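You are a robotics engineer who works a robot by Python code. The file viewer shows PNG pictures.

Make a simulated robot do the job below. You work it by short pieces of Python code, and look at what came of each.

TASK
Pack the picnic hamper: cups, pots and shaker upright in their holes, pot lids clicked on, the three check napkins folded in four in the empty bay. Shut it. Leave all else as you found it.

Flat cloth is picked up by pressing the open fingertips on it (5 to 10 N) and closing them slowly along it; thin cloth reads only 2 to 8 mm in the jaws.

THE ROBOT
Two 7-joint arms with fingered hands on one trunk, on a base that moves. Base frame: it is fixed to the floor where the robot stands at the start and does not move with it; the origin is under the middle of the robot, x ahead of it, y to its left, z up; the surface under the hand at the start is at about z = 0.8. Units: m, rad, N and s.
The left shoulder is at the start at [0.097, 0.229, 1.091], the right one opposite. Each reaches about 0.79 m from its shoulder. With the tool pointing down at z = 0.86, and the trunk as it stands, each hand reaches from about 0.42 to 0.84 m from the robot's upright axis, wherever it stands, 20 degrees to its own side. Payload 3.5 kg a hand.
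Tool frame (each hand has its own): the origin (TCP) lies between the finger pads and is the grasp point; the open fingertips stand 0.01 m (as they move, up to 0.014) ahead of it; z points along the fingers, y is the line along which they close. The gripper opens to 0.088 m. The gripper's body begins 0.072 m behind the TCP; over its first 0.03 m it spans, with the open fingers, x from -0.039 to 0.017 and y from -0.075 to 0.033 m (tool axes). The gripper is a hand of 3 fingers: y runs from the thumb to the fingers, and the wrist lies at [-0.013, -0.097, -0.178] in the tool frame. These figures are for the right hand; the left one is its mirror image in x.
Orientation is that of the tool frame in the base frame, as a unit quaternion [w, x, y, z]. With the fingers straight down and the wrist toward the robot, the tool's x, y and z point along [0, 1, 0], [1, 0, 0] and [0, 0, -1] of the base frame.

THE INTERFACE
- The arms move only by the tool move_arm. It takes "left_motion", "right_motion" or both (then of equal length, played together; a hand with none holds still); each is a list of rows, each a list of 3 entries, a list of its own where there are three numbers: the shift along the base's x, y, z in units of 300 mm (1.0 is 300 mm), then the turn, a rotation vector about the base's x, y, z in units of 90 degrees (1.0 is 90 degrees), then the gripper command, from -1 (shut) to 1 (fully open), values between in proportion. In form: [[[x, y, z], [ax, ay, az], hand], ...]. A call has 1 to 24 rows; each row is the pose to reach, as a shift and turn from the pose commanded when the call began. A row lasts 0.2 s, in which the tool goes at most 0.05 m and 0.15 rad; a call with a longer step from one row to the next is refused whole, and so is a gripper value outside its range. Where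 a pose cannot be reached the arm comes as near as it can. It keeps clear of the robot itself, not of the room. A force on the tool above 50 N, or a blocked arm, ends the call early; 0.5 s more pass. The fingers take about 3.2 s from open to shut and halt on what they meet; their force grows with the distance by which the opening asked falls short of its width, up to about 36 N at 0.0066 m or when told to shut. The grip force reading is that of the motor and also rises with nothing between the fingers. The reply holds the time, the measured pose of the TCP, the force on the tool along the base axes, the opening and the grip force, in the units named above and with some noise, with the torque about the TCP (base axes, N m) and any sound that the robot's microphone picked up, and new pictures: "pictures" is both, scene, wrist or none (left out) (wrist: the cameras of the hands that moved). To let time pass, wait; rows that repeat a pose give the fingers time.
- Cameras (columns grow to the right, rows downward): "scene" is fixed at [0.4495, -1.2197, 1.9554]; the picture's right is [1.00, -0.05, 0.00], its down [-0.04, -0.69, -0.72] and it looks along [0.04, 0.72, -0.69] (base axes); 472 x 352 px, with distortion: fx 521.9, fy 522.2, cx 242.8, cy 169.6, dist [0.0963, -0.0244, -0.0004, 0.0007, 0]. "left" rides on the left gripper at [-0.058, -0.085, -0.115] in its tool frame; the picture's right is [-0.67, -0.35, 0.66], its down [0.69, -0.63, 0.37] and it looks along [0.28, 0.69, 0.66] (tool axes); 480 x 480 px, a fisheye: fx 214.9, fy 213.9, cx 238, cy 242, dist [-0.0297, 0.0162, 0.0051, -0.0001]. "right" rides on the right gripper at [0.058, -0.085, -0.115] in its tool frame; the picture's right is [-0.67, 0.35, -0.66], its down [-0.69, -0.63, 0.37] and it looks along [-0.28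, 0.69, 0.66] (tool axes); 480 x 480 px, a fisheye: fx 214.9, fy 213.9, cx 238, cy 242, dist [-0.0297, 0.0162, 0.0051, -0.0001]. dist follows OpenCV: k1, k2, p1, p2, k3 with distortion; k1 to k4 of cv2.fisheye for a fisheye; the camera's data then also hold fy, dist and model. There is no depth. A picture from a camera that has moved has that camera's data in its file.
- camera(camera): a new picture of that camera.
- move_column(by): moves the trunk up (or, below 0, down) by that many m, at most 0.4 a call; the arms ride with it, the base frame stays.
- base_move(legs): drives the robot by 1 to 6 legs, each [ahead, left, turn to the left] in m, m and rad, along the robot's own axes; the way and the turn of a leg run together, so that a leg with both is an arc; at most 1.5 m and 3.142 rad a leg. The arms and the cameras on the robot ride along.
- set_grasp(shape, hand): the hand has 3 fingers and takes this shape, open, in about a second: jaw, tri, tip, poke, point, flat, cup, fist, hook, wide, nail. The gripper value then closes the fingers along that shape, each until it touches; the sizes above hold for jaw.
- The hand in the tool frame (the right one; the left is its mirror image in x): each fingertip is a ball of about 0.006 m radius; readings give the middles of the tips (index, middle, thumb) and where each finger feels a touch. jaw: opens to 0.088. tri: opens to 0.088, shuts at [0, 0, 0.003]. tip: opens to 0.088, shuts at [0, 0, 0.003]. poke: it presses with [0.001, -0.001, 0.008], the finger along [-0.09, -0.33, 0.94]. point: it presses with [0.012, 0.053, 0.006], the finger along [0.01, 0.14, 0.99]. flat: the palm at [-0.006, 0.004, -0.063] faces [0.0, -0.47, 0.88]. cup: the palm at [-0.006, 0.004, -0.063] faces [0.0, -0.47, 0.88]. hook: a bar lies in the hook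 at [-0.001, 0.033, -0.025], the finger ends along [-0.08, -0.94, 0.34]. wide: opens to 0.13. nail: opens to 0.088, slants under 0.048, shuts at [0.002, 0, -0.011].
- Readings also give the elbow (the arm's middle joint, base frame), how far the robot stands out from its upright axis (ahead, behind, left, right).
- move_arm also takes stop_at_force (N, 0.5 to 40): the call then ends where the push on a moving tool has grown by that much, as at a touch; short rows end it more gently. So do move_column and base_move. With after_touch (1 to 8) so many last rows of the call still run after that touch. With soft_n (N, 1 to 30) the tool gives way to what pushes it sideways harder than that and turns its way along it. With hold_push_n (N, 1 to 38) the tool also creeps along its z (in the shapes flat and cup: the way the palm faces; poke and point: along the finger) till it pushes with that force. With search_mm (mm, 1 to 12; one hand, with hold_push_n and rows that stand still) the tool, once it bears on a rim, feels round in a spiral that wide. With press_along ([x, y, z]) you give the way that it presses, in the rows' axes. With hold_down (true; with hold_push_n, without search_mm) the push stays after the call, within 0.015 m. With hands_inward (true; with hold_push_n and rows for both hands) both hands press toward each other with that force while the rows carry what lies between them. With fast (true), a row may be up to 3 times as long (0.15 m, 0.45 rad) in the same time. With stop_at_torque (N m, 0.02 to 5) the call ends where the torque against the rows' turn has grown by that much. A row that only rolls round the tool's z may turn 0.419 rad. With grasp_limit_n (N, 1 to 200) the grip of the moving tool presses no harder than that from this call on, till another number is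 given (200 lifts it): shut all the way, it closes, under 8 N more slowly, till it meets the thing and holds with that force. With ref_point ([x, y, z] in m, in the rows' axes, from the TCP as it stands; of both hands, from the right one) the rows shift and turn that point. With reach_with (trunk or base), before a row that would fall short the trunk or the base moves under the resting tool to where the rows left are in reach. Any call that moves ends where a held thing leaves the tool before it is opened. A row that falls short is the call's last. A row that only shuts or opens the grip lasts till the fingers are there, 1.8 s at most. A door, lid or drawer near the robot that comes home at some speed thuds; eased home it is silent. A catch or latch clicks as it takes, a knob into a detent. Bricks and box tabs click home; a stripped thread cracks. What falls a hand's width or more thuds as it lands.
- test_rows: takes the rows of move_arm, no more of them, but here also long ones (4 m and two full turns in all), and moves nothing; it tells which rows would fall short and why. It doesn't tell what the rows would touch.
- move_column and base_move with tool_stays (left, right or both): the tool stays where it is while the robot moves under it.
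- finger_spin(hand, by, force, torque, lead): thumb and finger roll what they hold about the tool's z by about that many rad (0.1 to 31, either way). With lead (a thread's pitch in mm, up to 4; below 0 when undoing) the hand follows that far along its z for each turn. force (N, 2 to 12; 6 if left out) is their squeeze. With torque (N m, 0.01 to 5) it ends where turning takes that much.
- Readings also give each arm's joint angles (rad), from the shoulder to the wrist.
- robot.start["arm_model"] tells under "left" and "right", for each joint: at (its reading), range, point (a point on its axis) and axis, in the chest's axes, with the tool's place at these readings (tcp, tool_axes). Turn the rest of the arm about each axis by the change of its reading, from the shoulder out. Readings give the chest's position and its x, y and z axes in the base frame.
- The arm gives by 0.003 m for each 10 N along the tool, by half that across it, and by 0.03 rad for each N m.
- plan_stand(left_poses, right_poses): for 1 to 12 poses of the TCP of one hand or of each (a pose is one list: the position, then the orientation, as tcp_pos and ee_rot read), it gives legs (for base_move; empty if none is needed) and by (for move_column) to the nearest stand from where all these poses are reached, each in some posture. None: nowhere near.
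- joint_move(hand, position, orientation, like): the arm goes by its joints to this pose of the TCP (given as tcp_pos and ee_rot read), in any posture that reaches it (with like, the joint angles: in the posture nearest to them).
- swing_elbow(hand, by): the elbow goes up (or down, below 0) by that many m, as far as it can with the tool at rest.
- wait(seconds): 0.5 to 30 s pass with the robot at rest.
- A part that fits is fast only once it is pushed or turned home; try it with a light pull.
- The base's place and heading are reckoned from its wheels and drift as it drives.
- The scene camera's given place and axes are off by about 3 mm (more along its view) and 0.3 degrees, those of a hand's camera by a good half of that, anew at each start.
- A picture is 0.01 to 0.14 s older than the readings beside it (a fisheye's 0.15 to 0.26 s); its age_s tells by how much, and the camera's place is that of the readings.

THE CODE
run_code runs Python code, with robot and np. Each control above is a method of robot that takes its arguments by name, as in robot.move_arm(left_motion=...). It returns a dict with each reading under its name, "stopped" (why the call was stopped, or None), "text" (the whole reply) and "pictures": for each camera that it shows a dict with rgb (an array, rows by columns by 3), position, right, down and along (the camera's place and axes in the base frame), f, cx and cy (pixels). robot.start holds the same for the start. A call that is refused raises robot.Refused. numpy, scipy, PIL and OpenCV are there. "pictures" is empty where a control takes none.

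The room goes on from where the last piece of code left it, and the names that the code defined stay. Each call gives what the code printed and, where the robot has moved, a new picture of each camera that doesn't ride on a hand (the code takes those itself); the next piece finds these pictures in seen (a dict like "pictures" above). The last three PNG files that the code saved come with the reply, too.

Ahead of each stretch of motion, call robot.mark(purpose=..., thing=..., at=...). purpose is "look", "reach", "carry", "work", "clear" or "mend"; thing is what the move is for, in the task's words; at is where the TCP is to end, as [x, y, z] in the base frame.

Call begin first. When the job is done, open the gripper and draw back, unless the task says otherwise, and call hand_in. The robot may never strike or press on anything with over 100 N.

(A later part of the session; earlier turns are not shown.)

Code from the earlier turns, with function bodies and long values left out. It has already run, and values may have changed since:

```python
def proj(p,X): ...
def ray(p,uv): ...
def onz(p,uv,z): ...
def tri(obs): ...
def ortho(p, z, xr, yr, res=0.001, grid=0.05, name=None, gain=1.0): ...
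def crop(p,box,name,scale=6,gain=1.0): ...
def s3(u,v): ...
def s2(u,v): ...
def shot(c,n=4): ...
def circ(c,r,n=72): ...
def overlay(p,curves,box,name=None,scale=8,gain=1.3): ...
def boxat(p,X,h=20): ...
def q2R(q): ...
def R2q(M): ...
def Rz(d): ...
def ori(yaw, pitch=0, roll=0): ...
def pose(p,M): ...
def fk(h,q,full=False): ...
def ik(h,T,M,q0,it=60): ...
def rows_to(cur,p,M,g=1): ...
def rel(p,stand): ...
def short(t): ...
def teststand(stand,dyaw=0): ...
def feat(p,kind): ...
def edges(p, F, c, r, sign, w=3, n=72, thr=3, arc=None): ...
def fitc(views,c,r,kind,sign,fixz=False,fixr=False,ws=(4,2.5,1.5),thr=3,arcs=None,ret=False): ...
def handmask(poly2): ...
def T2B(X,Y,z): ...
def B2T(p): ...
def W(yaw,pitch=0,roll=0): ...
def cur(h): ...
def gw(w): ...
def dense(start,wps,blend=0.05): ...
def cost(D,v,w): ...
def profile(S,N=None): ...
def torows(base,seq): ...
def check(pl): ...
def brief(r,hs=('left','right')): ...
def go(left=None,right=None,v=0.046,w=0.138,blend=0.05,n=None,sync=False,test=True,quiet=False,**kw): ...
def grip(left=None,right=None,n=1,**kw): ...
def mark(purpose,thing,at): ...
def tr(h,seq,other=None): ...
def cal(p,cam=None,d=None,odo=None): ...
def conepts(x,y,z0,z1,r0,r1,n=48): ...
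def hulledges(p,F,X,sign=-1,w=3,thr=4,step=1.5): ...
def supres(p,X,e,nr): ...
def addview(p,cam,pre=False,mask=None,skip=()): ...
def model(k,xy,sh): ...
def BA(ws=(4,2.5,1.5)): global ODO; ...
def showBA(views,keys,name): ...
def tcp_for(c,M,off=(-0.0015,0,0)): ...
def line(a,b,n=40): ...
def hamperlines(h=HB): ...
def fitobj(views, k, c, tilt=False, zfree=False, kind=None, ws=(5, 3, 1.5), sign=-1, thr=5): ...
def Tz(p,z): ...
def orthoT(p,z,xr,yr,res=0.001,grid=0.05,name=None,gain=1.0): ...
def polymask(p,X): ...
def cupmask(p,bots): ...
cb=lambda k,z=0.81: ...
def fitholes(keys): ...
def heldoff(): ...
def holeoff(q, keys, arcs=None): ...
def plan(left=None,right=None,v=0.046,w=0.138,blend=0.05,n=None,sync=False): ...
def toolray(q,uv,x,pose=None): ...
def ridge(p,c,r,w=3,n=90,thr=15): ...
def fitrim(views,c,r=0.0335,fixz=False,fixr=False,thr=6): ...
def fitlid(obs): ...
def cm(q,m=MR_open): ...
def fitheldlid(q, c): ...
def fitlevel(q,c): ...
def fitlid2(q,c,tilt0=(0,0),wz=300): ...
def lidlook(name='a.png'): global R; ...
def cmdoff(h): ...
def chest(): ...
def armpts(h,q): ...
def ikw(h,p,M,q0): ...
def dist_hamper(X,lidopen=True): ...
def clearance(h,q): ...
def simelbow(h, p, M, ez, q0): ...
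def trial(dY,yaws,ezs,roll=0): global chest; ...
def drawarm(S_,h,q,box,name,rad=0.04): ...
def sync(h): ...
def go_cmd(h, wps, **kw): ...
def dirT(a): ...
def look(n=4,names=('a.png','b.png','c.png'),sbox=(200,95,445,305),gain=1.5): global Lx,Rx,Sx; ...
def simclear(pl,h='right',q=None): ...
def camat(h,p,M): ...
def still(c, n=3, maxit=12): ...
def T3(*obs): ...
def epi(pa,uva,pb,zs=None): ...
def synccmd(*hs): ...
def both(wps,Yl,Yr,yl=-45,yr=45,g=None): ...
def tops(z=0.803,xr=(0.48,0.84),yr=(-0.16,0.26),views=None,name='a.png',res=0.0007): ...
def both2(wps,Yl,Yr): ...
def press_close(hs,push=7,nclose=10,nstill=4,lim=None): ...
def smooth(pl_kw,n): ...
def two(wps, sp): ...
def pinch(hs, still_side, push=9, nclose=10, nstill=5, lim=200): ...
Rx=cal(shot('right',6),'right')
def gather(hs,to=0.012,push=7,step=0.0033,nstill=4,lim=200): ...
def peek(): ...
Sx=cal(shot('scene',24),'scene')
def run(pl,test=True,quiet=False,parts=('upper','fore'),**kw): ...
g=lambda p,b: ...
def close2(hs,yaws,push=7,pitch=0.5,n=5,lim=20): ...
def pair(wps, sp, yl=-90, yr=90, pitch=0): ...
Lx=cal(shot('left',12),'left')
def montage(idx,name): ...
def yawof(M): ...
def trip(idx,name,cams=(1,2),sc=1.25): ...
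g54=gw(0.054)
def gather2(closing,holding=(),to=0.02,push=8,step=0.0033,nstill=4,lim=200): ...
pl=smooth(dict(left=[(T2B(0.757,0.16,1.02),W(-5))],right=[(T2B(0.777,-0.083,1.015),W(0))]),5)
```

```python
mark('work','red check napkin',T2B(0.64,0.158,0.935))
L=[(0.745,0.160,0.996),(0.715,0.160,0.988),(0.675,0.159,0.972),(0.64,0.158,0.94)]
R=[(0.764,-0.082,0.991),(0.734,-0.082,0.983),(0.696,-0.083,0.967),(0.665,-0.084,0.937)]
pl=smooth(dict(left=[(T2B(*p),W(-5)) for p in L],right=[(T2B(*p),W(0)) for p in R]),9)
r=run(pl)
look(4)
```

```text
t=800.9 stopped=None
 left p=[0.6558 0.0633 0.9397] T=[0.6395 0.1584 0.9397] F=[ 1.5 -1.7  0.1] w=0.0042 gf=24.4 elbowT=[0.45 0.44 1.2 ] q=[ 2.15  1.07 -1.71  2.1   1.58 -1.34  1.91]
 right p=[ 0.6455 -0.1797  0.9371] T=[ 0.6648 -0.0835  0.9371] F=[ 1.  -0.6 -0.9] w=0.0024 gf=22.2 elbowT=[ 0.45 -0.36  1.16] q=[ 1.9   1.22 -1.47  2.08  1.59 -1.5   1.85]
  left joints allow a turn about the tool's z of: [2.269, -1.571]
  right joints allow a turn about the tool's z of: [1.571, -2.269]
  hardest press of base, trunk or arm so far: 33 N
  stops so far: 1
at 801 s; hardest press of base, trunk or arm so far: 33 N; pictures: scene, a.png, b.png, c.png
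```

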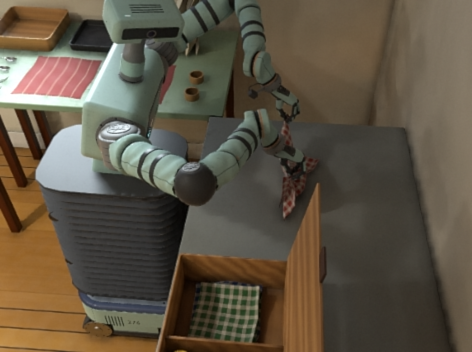

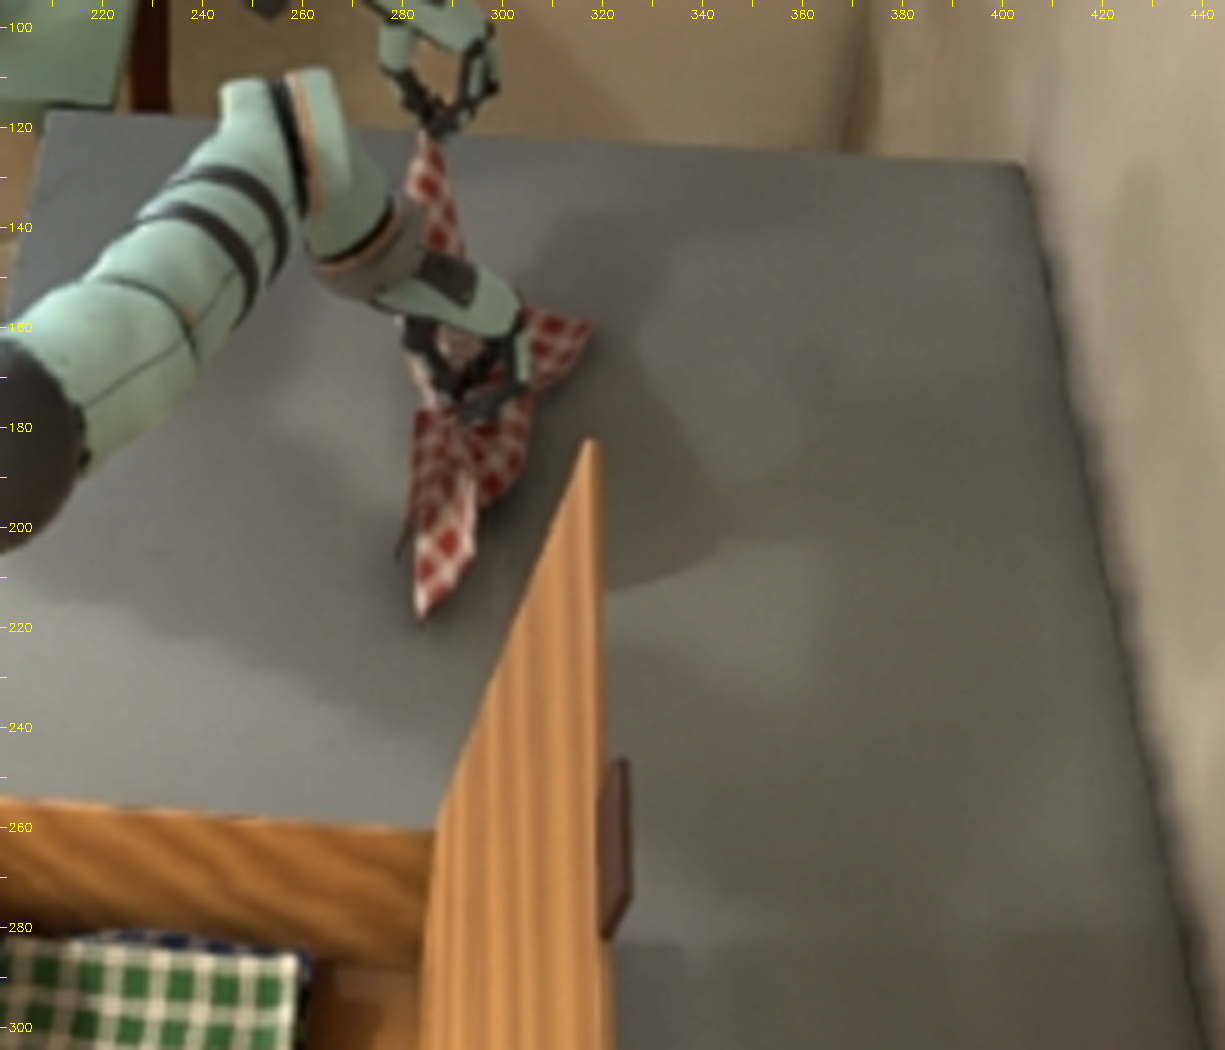

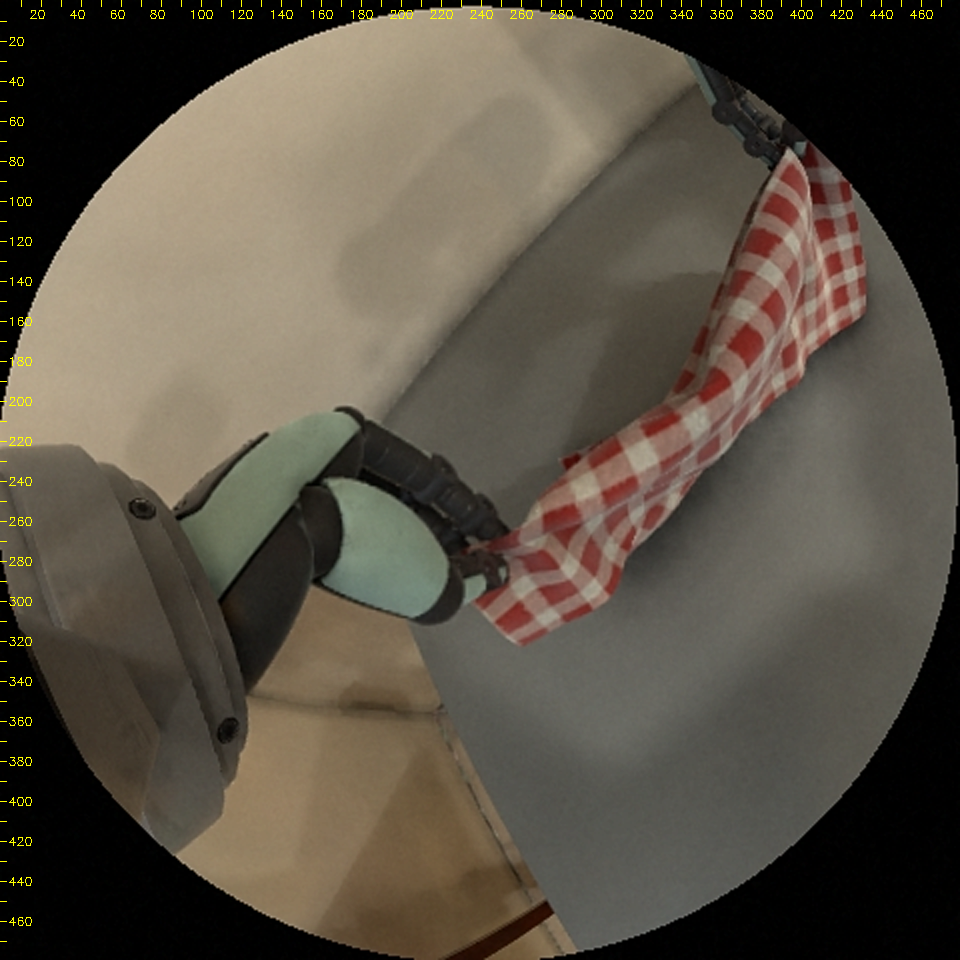

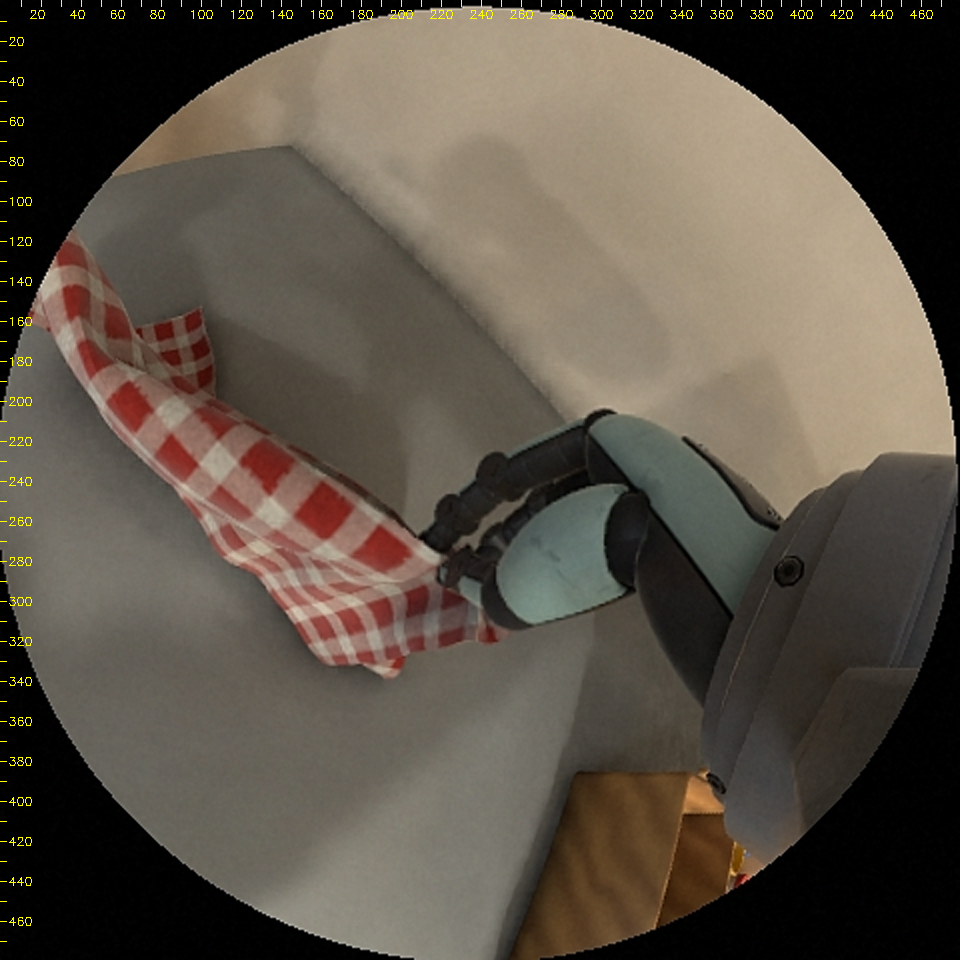

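```python
print(B2T(onz(Sx,(318.5,158.3),0.803)), B2T(onz(Rx,(100,152),0.803)), B2T(onz(Rx,(68,163),0.803)))
print(B2T(onz(Sx,(284,219),0.803)))
print(T3((Sx,(318.5,158.3)),(Rx,(100,152))))
tops(0.803,(0.5,0.86),(-0.16,0.26),views=(Sx,Rx))
```

```text
[0.75387488 0.1249295  0.803     ] [0.76716135 0.13128928 0.803     ] [0.71370098 0.14208767 0.803     ]
[ 0.65031267 -0.14277459  0.803     ]
(array([0.7551, 0.1201, 0.8132]), [0.0047, 0.0047])
at 801 s; hardest press of base, trunk or arm so far: 33 N; pictures: a.png
```

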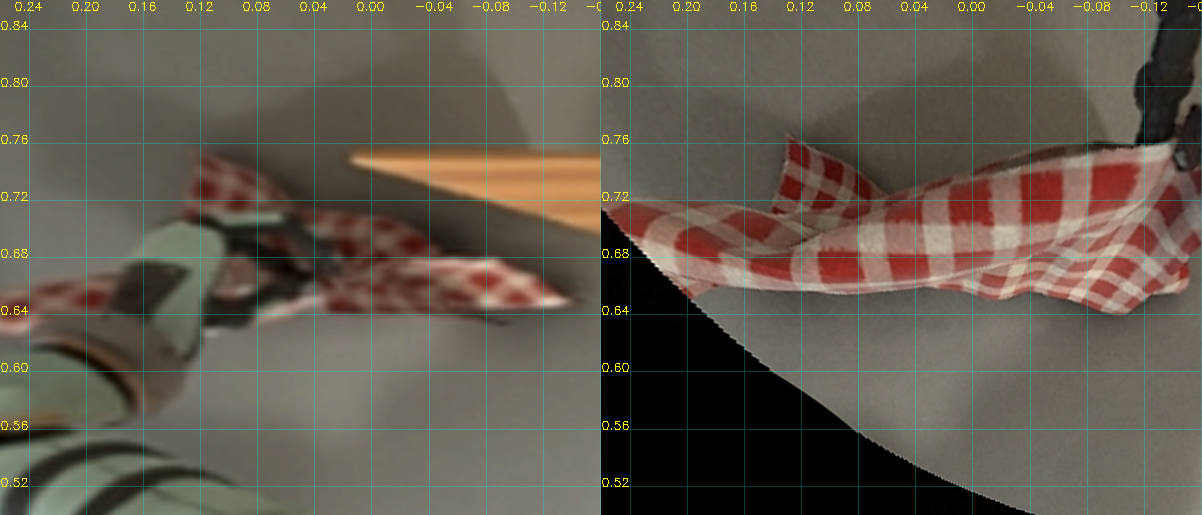

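```python
mark('work','red check napkin',T2B(0.562,0.157,0.85))
L=[(0.61,0.158,0.905),(0.582,0.157,0.872),(0.562,0.157,0.85)]
R=[(0.648,-0.082,0.915),(0.634,-0.079,0.895),(0.625,-0.075,0.88)]
pl=smooth(dict(left=[(T2B(*p),W(-5)) for p in L],right=[(T2B(*p),W(0)) for p in R]),6)
r=run(pl)
look(4)
```

```text
t=802.6 stopped=None
 left p=[0.5787 0.0727 0.8499] T=[0.5619 0.1565 0.8499] F=[2.  1.  2.9] w=0.0042 gf=25.1 elbowT=[0.48 0.43 1.16] q=[ 2.    1.   -1.8   2.38  1.28 -1.48  2.35]
 right p=[ 0.6075 -0.1663  0.8803] T=[ 0.6253 -0.0758  0.8803] F=[ 0.7  0.1 -0.4] w=0.0024 gf=21.9 elbowT=[ 0.46 -0.36  1.13] q=[ 1.8   1.19 -1.52  2.24  1.4  -1.53  2.07]
  left joints allow a turn about the tool's z of: [0.873, -0.524]
  right joints allow a turn about the tool's z of: [1.571, -2.618]
  hardest press of base, trunk or arm so far: 33 N
  stops so far: 1
at 803 s; hardest press of base, trunk or arm so far: 33 N; pictures: scene, a.png, b.png, c.png
```

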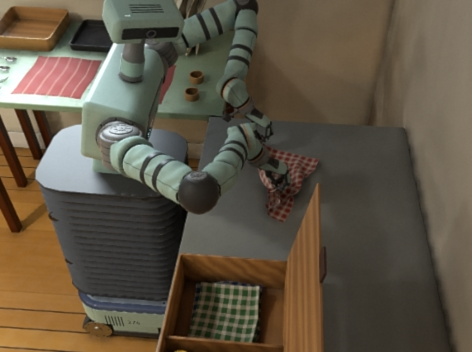

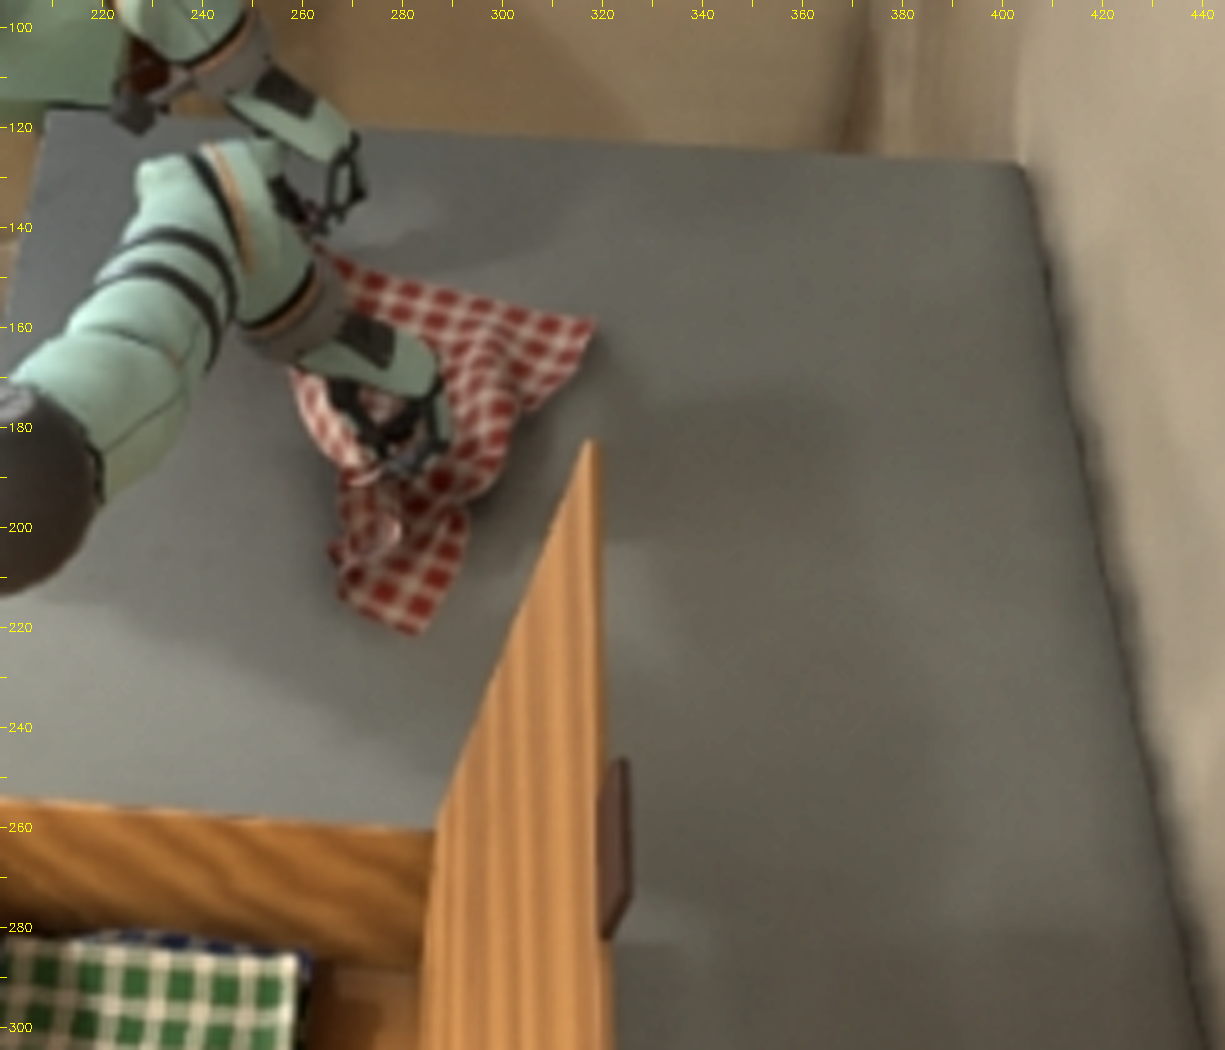

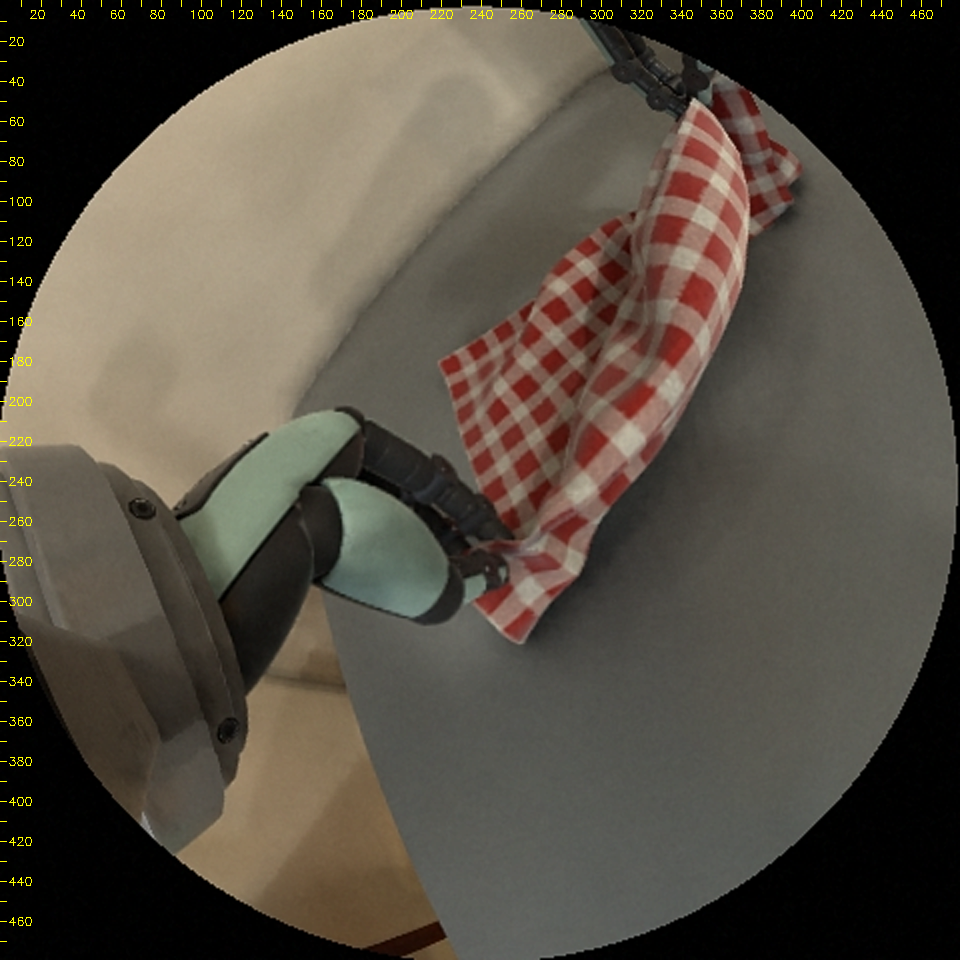

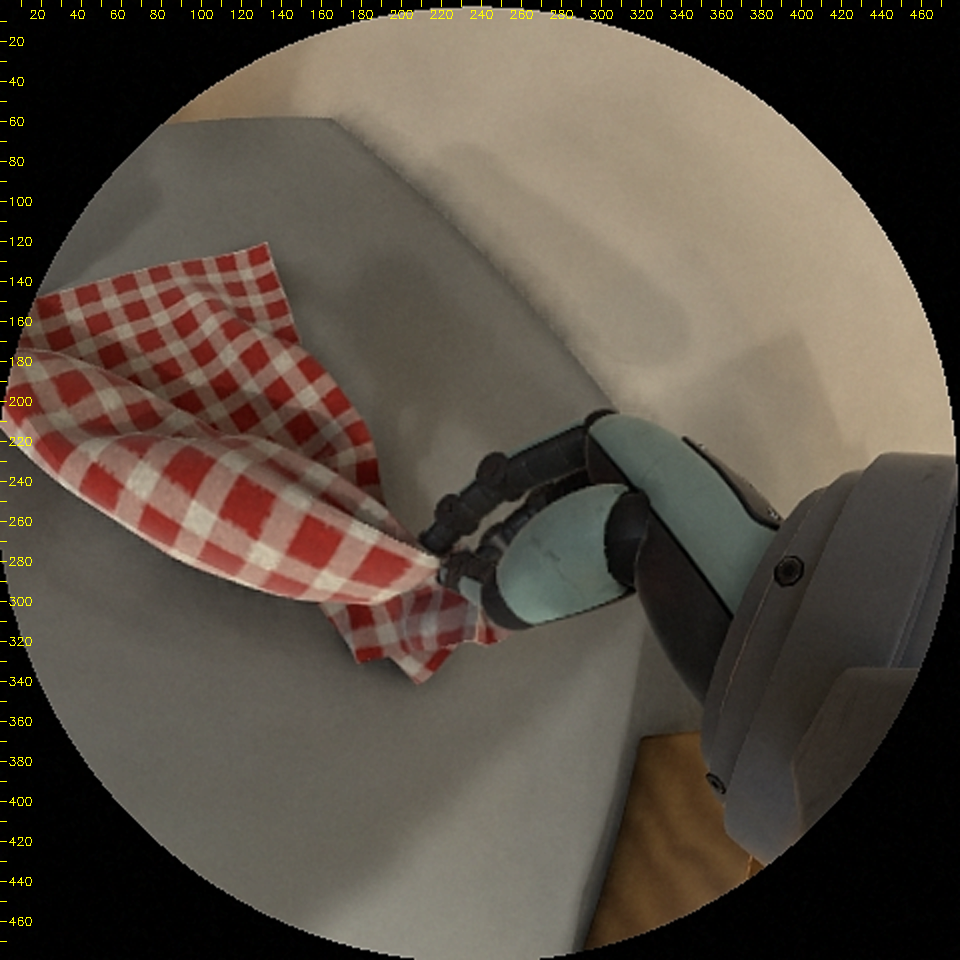

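```python
mark('clear','red check napkin',T2B(0.59,0.15,0.885))
p0,M0=cur('left')
rows=[(T2B(0.556,0.158,0.848),W(-5),gw(0.012)),(T2B(0.548,0.159,0.848),W(-5),gw(0.024)),(T2B(0.543,0.16,0.852),W(-5),gw(0.034)),(T2B(0.543,0.16,0.868),W(-6),gw(0.042)),(T2B(0.555,0.157,0.885),W(-7),gw(0.05)),(T2B(0.575,0.153,0.89),W(-8),g54),(T2B(0.59,0.15,0.885),W(-9),g54)]
r=run(dict(left=rows),grasp_limit_n=200)
look(4,names=('a.png',None,None))
tops(0.804,(0.50,0.80),(-0.06,0.24),views=(Lx,Rx),name='b.png',res=0.0004)
```

```text
t=804.4 stopped=None
 left p=[0.6062 0.0627 0.8856] T=[0.5905 0.1506 0.8856] F=[1.6 0.9 1.3] w=0.0542 gf=0.0 elbowT=[0.46 0.44 1.18] q=[ 2.06  1.05 -1.76  2.29  1.36 -1.35  2.1 ]
  left joints allow a turn about the tool's z of: [0.873, -1.745]
  hardest press of base, trunk or arm so far: 33 N
  stops so far: 1
at 804 s; hardest press of base, trunk or arm so far: 33 N; pictures: scene, a.png, b.png
```

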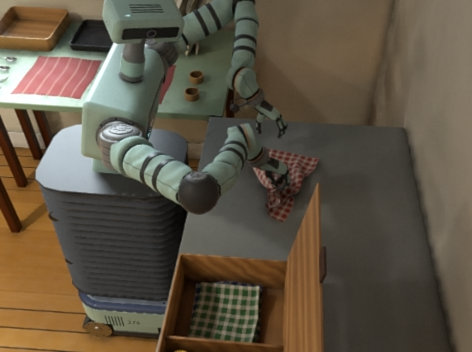

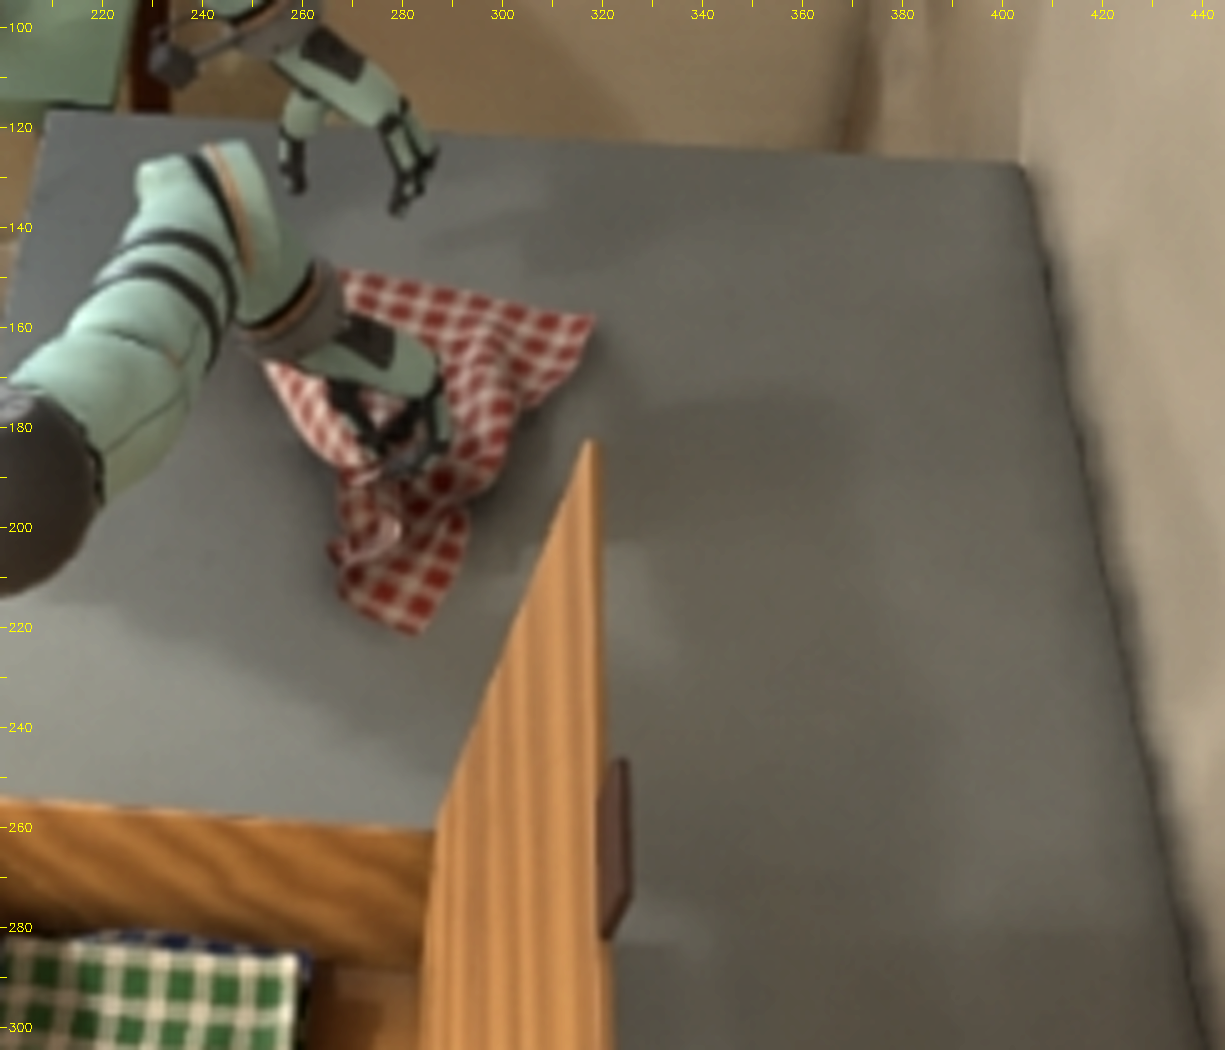

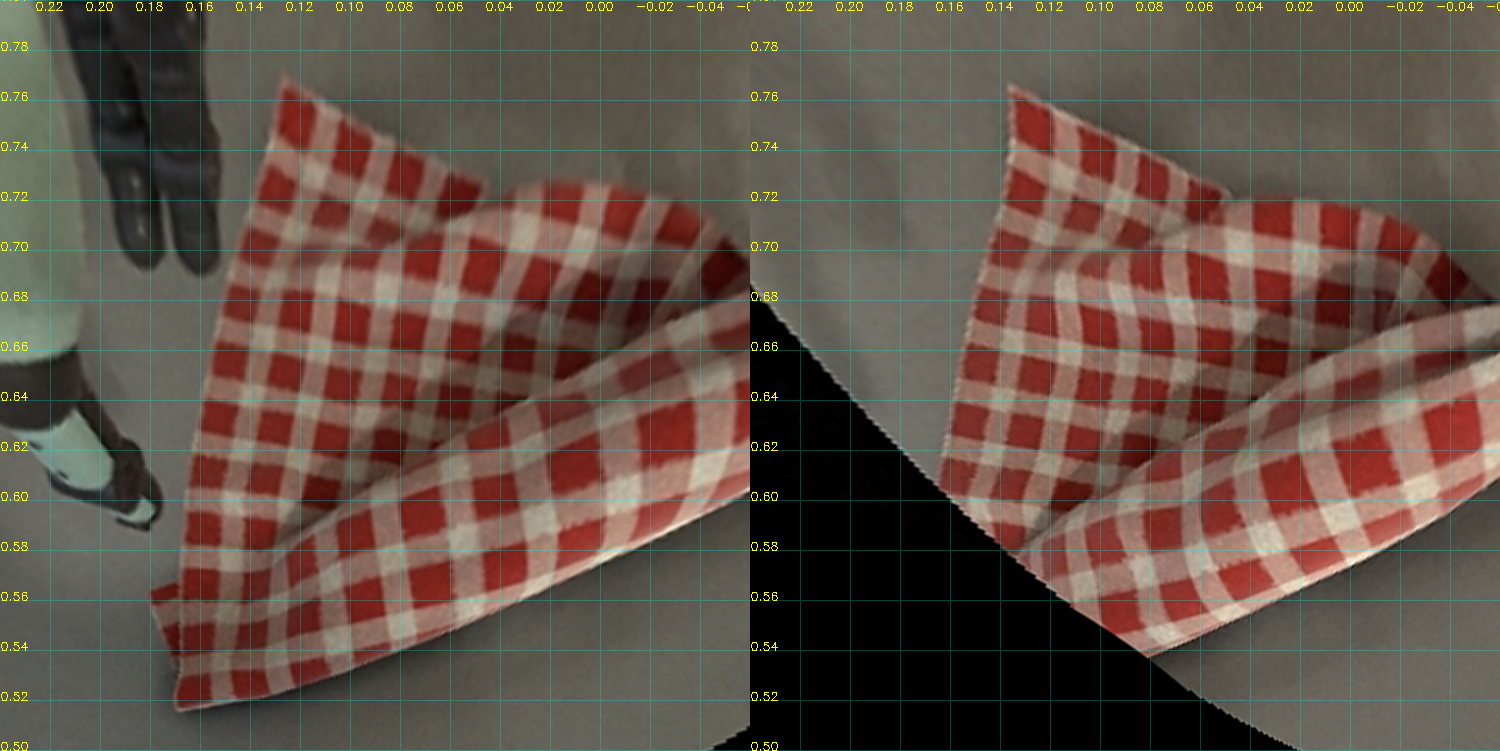

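```python
tops(0.804,(0.50,0.68),(0.06,0.22),views=(Lx,),name='a.png',res=0.00018)
crop(Lx,(180,150,400,370),'b.png',5,1.5)
```

```text
at 804 s; hardest press of base, trunk or arm so far: 33 N; pictures: a.png, b.png
```

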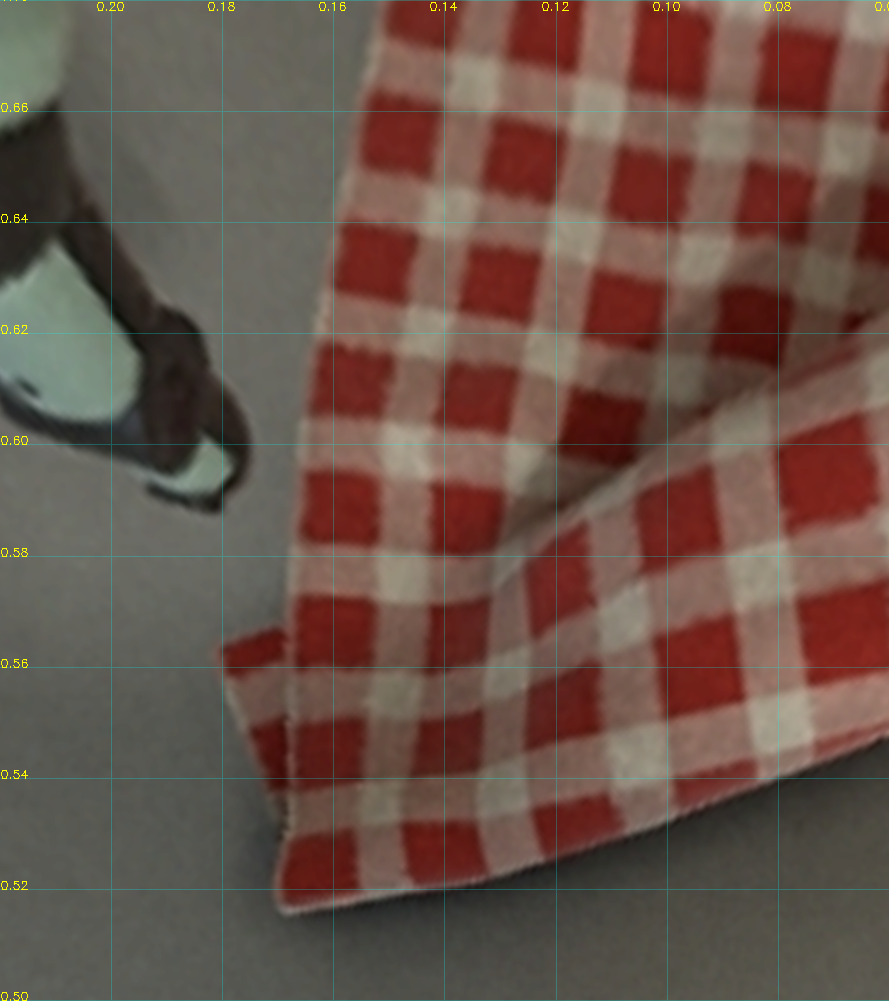

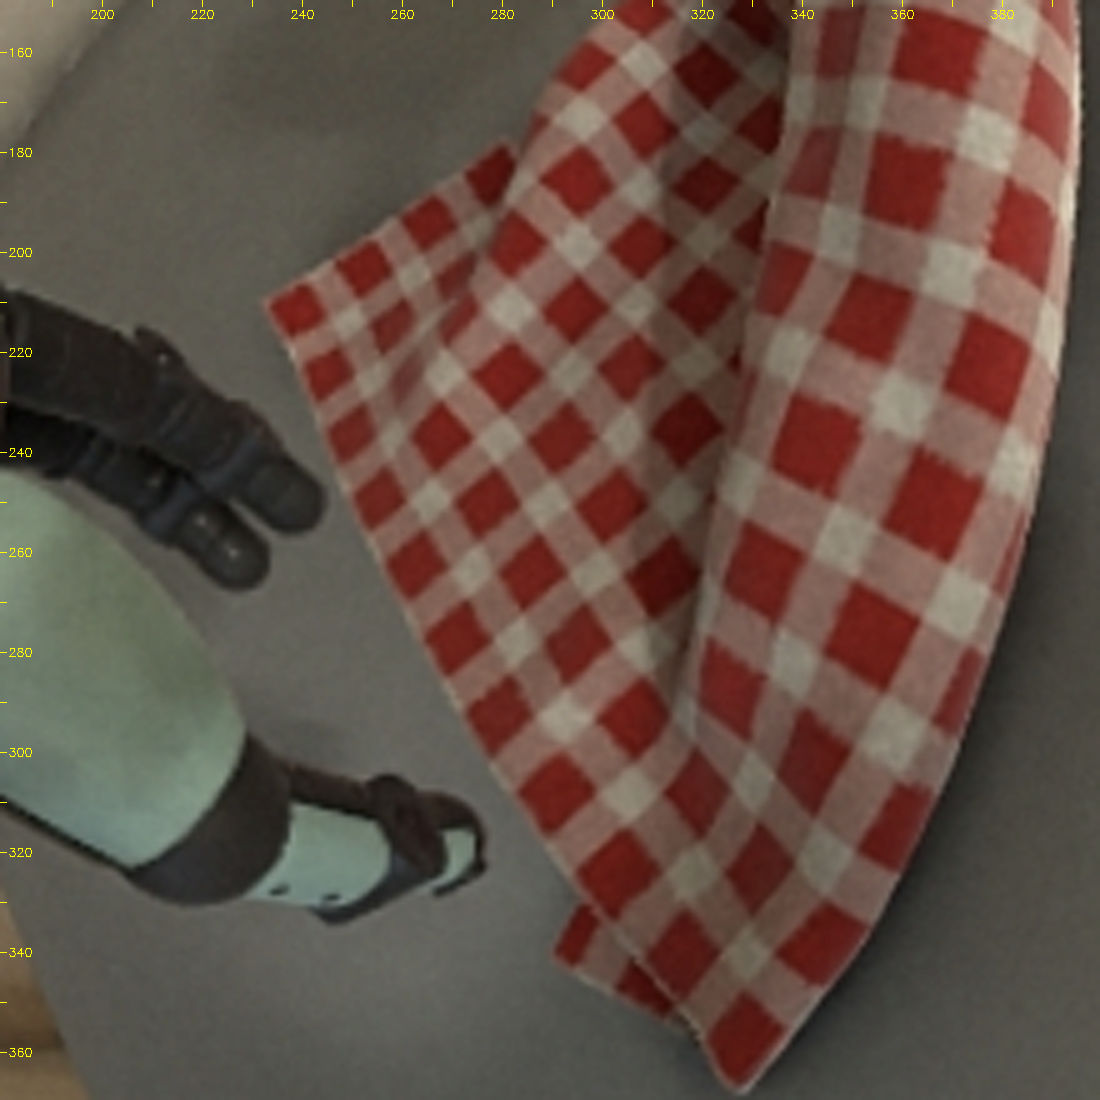

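```python
mark('reach','red check napkin',T2B(0.613,0.141,0.815))
pl=smooth(dict(left=[(T2B(0.607,0.143,0.855),W(-9,1.0),g54),(T2B(0.613,0.141,0.83),W(-9,1.5),g54),(T2B(0.613,0.141,0.815),W(-9,1.5),g54)]),5)
r=run(pl)
mark('work','red check napkin',T2B(0.613,0.141,0.81))
r=gather(('left',),to=0.02,push=8)
synccmd('left')
look(4,names=(None,None,None))
crop(Lx,(160,160,400,400),'a.png',4,1.5)
crop(Rx,(0,100,240,340),'b.png',4,1.5)
```

```text
t=805.8 stopped=None
 left p=[0.6267 0.0492 0.8146] T=[0.6128 0.1402 0.8146] F=[-2.8 -0.3  1.5] w=0.0560 gf=0.0 elbowT=[0.49 0.42 1.12] q=[ 1.87  0.92 -1.79  2.16  1.13 -1.35  2.17]
  left joints allow a turn about the tool's z of: [0.873, -0.698]
  hardest press of base, trunk or arm so far: 33 N
  stops so far: 1
t=811.7 stopped=None
 left p=[0.6273 0.0492 0.8086] T=[0.6134 0.1403 0.8086] F=[1.  2.  9.3] w=0.0123 gf=2.2 elbowT=[0.49 0.42 1.12] q=[ 1.86  0.91 -1.79  2.15  1.1  -1.35  2.18]
  left_mean force: [-0.18, 0.71, 6.61]
  right_mean force: [0.76, 1.33, -0.04]
  left joints allow a turn about the tool's z of: [0.873, -0.698]
  hardest press of base, trunk or arm so far: 33 N
  stops so far: 1
left [[-0.0044, 0.0096, 0.0021], [0.0094, 0.0117, 0.0022], [-0.0004, -0.0034, -0.0001]]
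at 812 s; hardest press of base, trunk or arm so far: 33 N; pictures: scene, a.png, b.png
```

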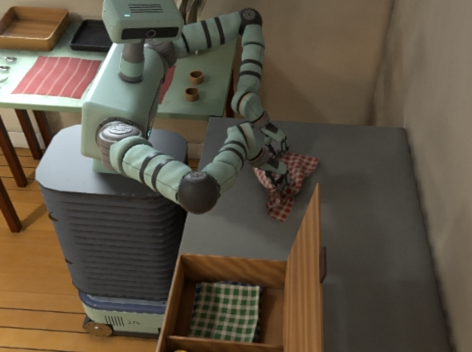

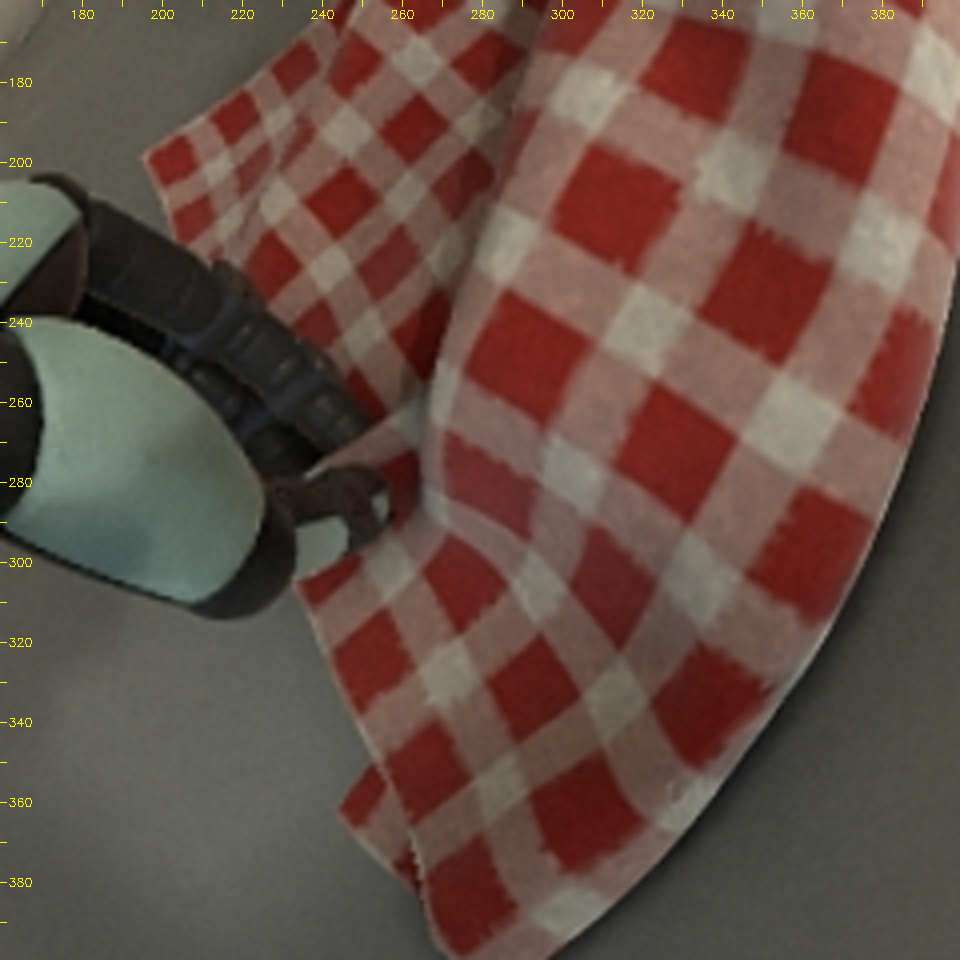

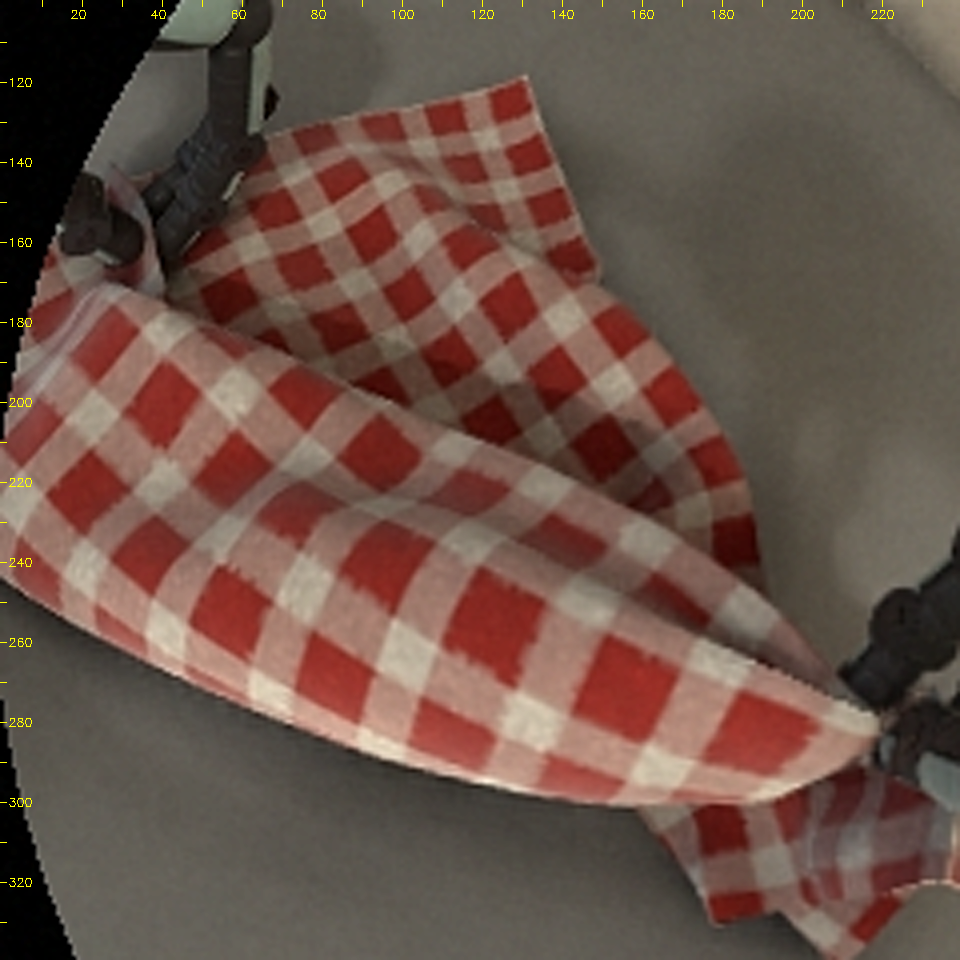

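```python
r=close2(('left',),dict(left=-9),lim=22)
synccmd('left')
mark('work','red check napkin',T2B(0.59,0.15,0.985))
pl=smooth(dict(left=[(T2B(0.612,0.142,0.85),W(-8,0.3)),(T2B(0.605,0.147,0.92),W(-4)),(T2B(0.59,0.151,0.985),W(0))],
  right=[(T2B(0.62,-0.075,0.895),W(0)),(T2B(0.607,-0.078,0.938),W(0)),(T2B(0.59,-0.081,0.985),W(0))]),9)
r=run(pl)
look(4)
```

```text
t=814.1 stopped=None
 left p=[0.6268 0.0485 0.8092] T=[0.613  0.1395 0.8092] F=[ 0.  -0.7  7.3] w=0.0046 gf=22.2 elbowT=[0.49 0.42 1.12] q=[ 1.86  0.92 -1.79  2.15  1.12 -1.32  2.14]
  left_mean force: [0.33, 0.85, 7.08]
  left_touch: [[-0.0049, 0.0083, 0.0095], -, -]
  right_mean force: [1.47, 1.29, 0.35]
  left joints allow a turn about the tool's z of: [0.873, -0.873]
  hardest press of base, trunk or arm so far: 33 N
  stops so far: 1
left [[-0.0019, 0.0073, 0.0024], [0.0098, 0.0071, 0.0019], [0.0025, -0.0023, 0.0004]]
t=816.5 stopped=None
 left p=[0.6055 0.0629 0.9848] T=[0.5898 0.1507 0.9848] F=[-0.9  0.3  1.1] w=0.0042 gf=22.0 elbowT=[0.43 0.43 1.24] q=[ 2.33  1.09 -1.7   2.22  1.79 -1.5   2.11]
 right p=[ 0.5723 -0.1658  0.9851] T=[ 0.5904 -0.0804  0.9851] F=[ 0.1 -0.3 -0.3] w=0.0024 gf=21.8 elbowT=[ 0.42 -0.37  1.19] q=[ 2.06  1.32 -1.43  2.32  1.81 -1.66  2.03]
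  left joints allow a turn about the tool's z of: [2.269, -1.396]
  right joints allow a turn about the tool's z of: [1.571, -2.094]
  hardest press of base, trunk or arm so far: 33 N
  stops so far: 1
at 818 s; hardest press of base, trunk or arm so far: 33 N; pictures: scene, a.png, b.png, c.png
```

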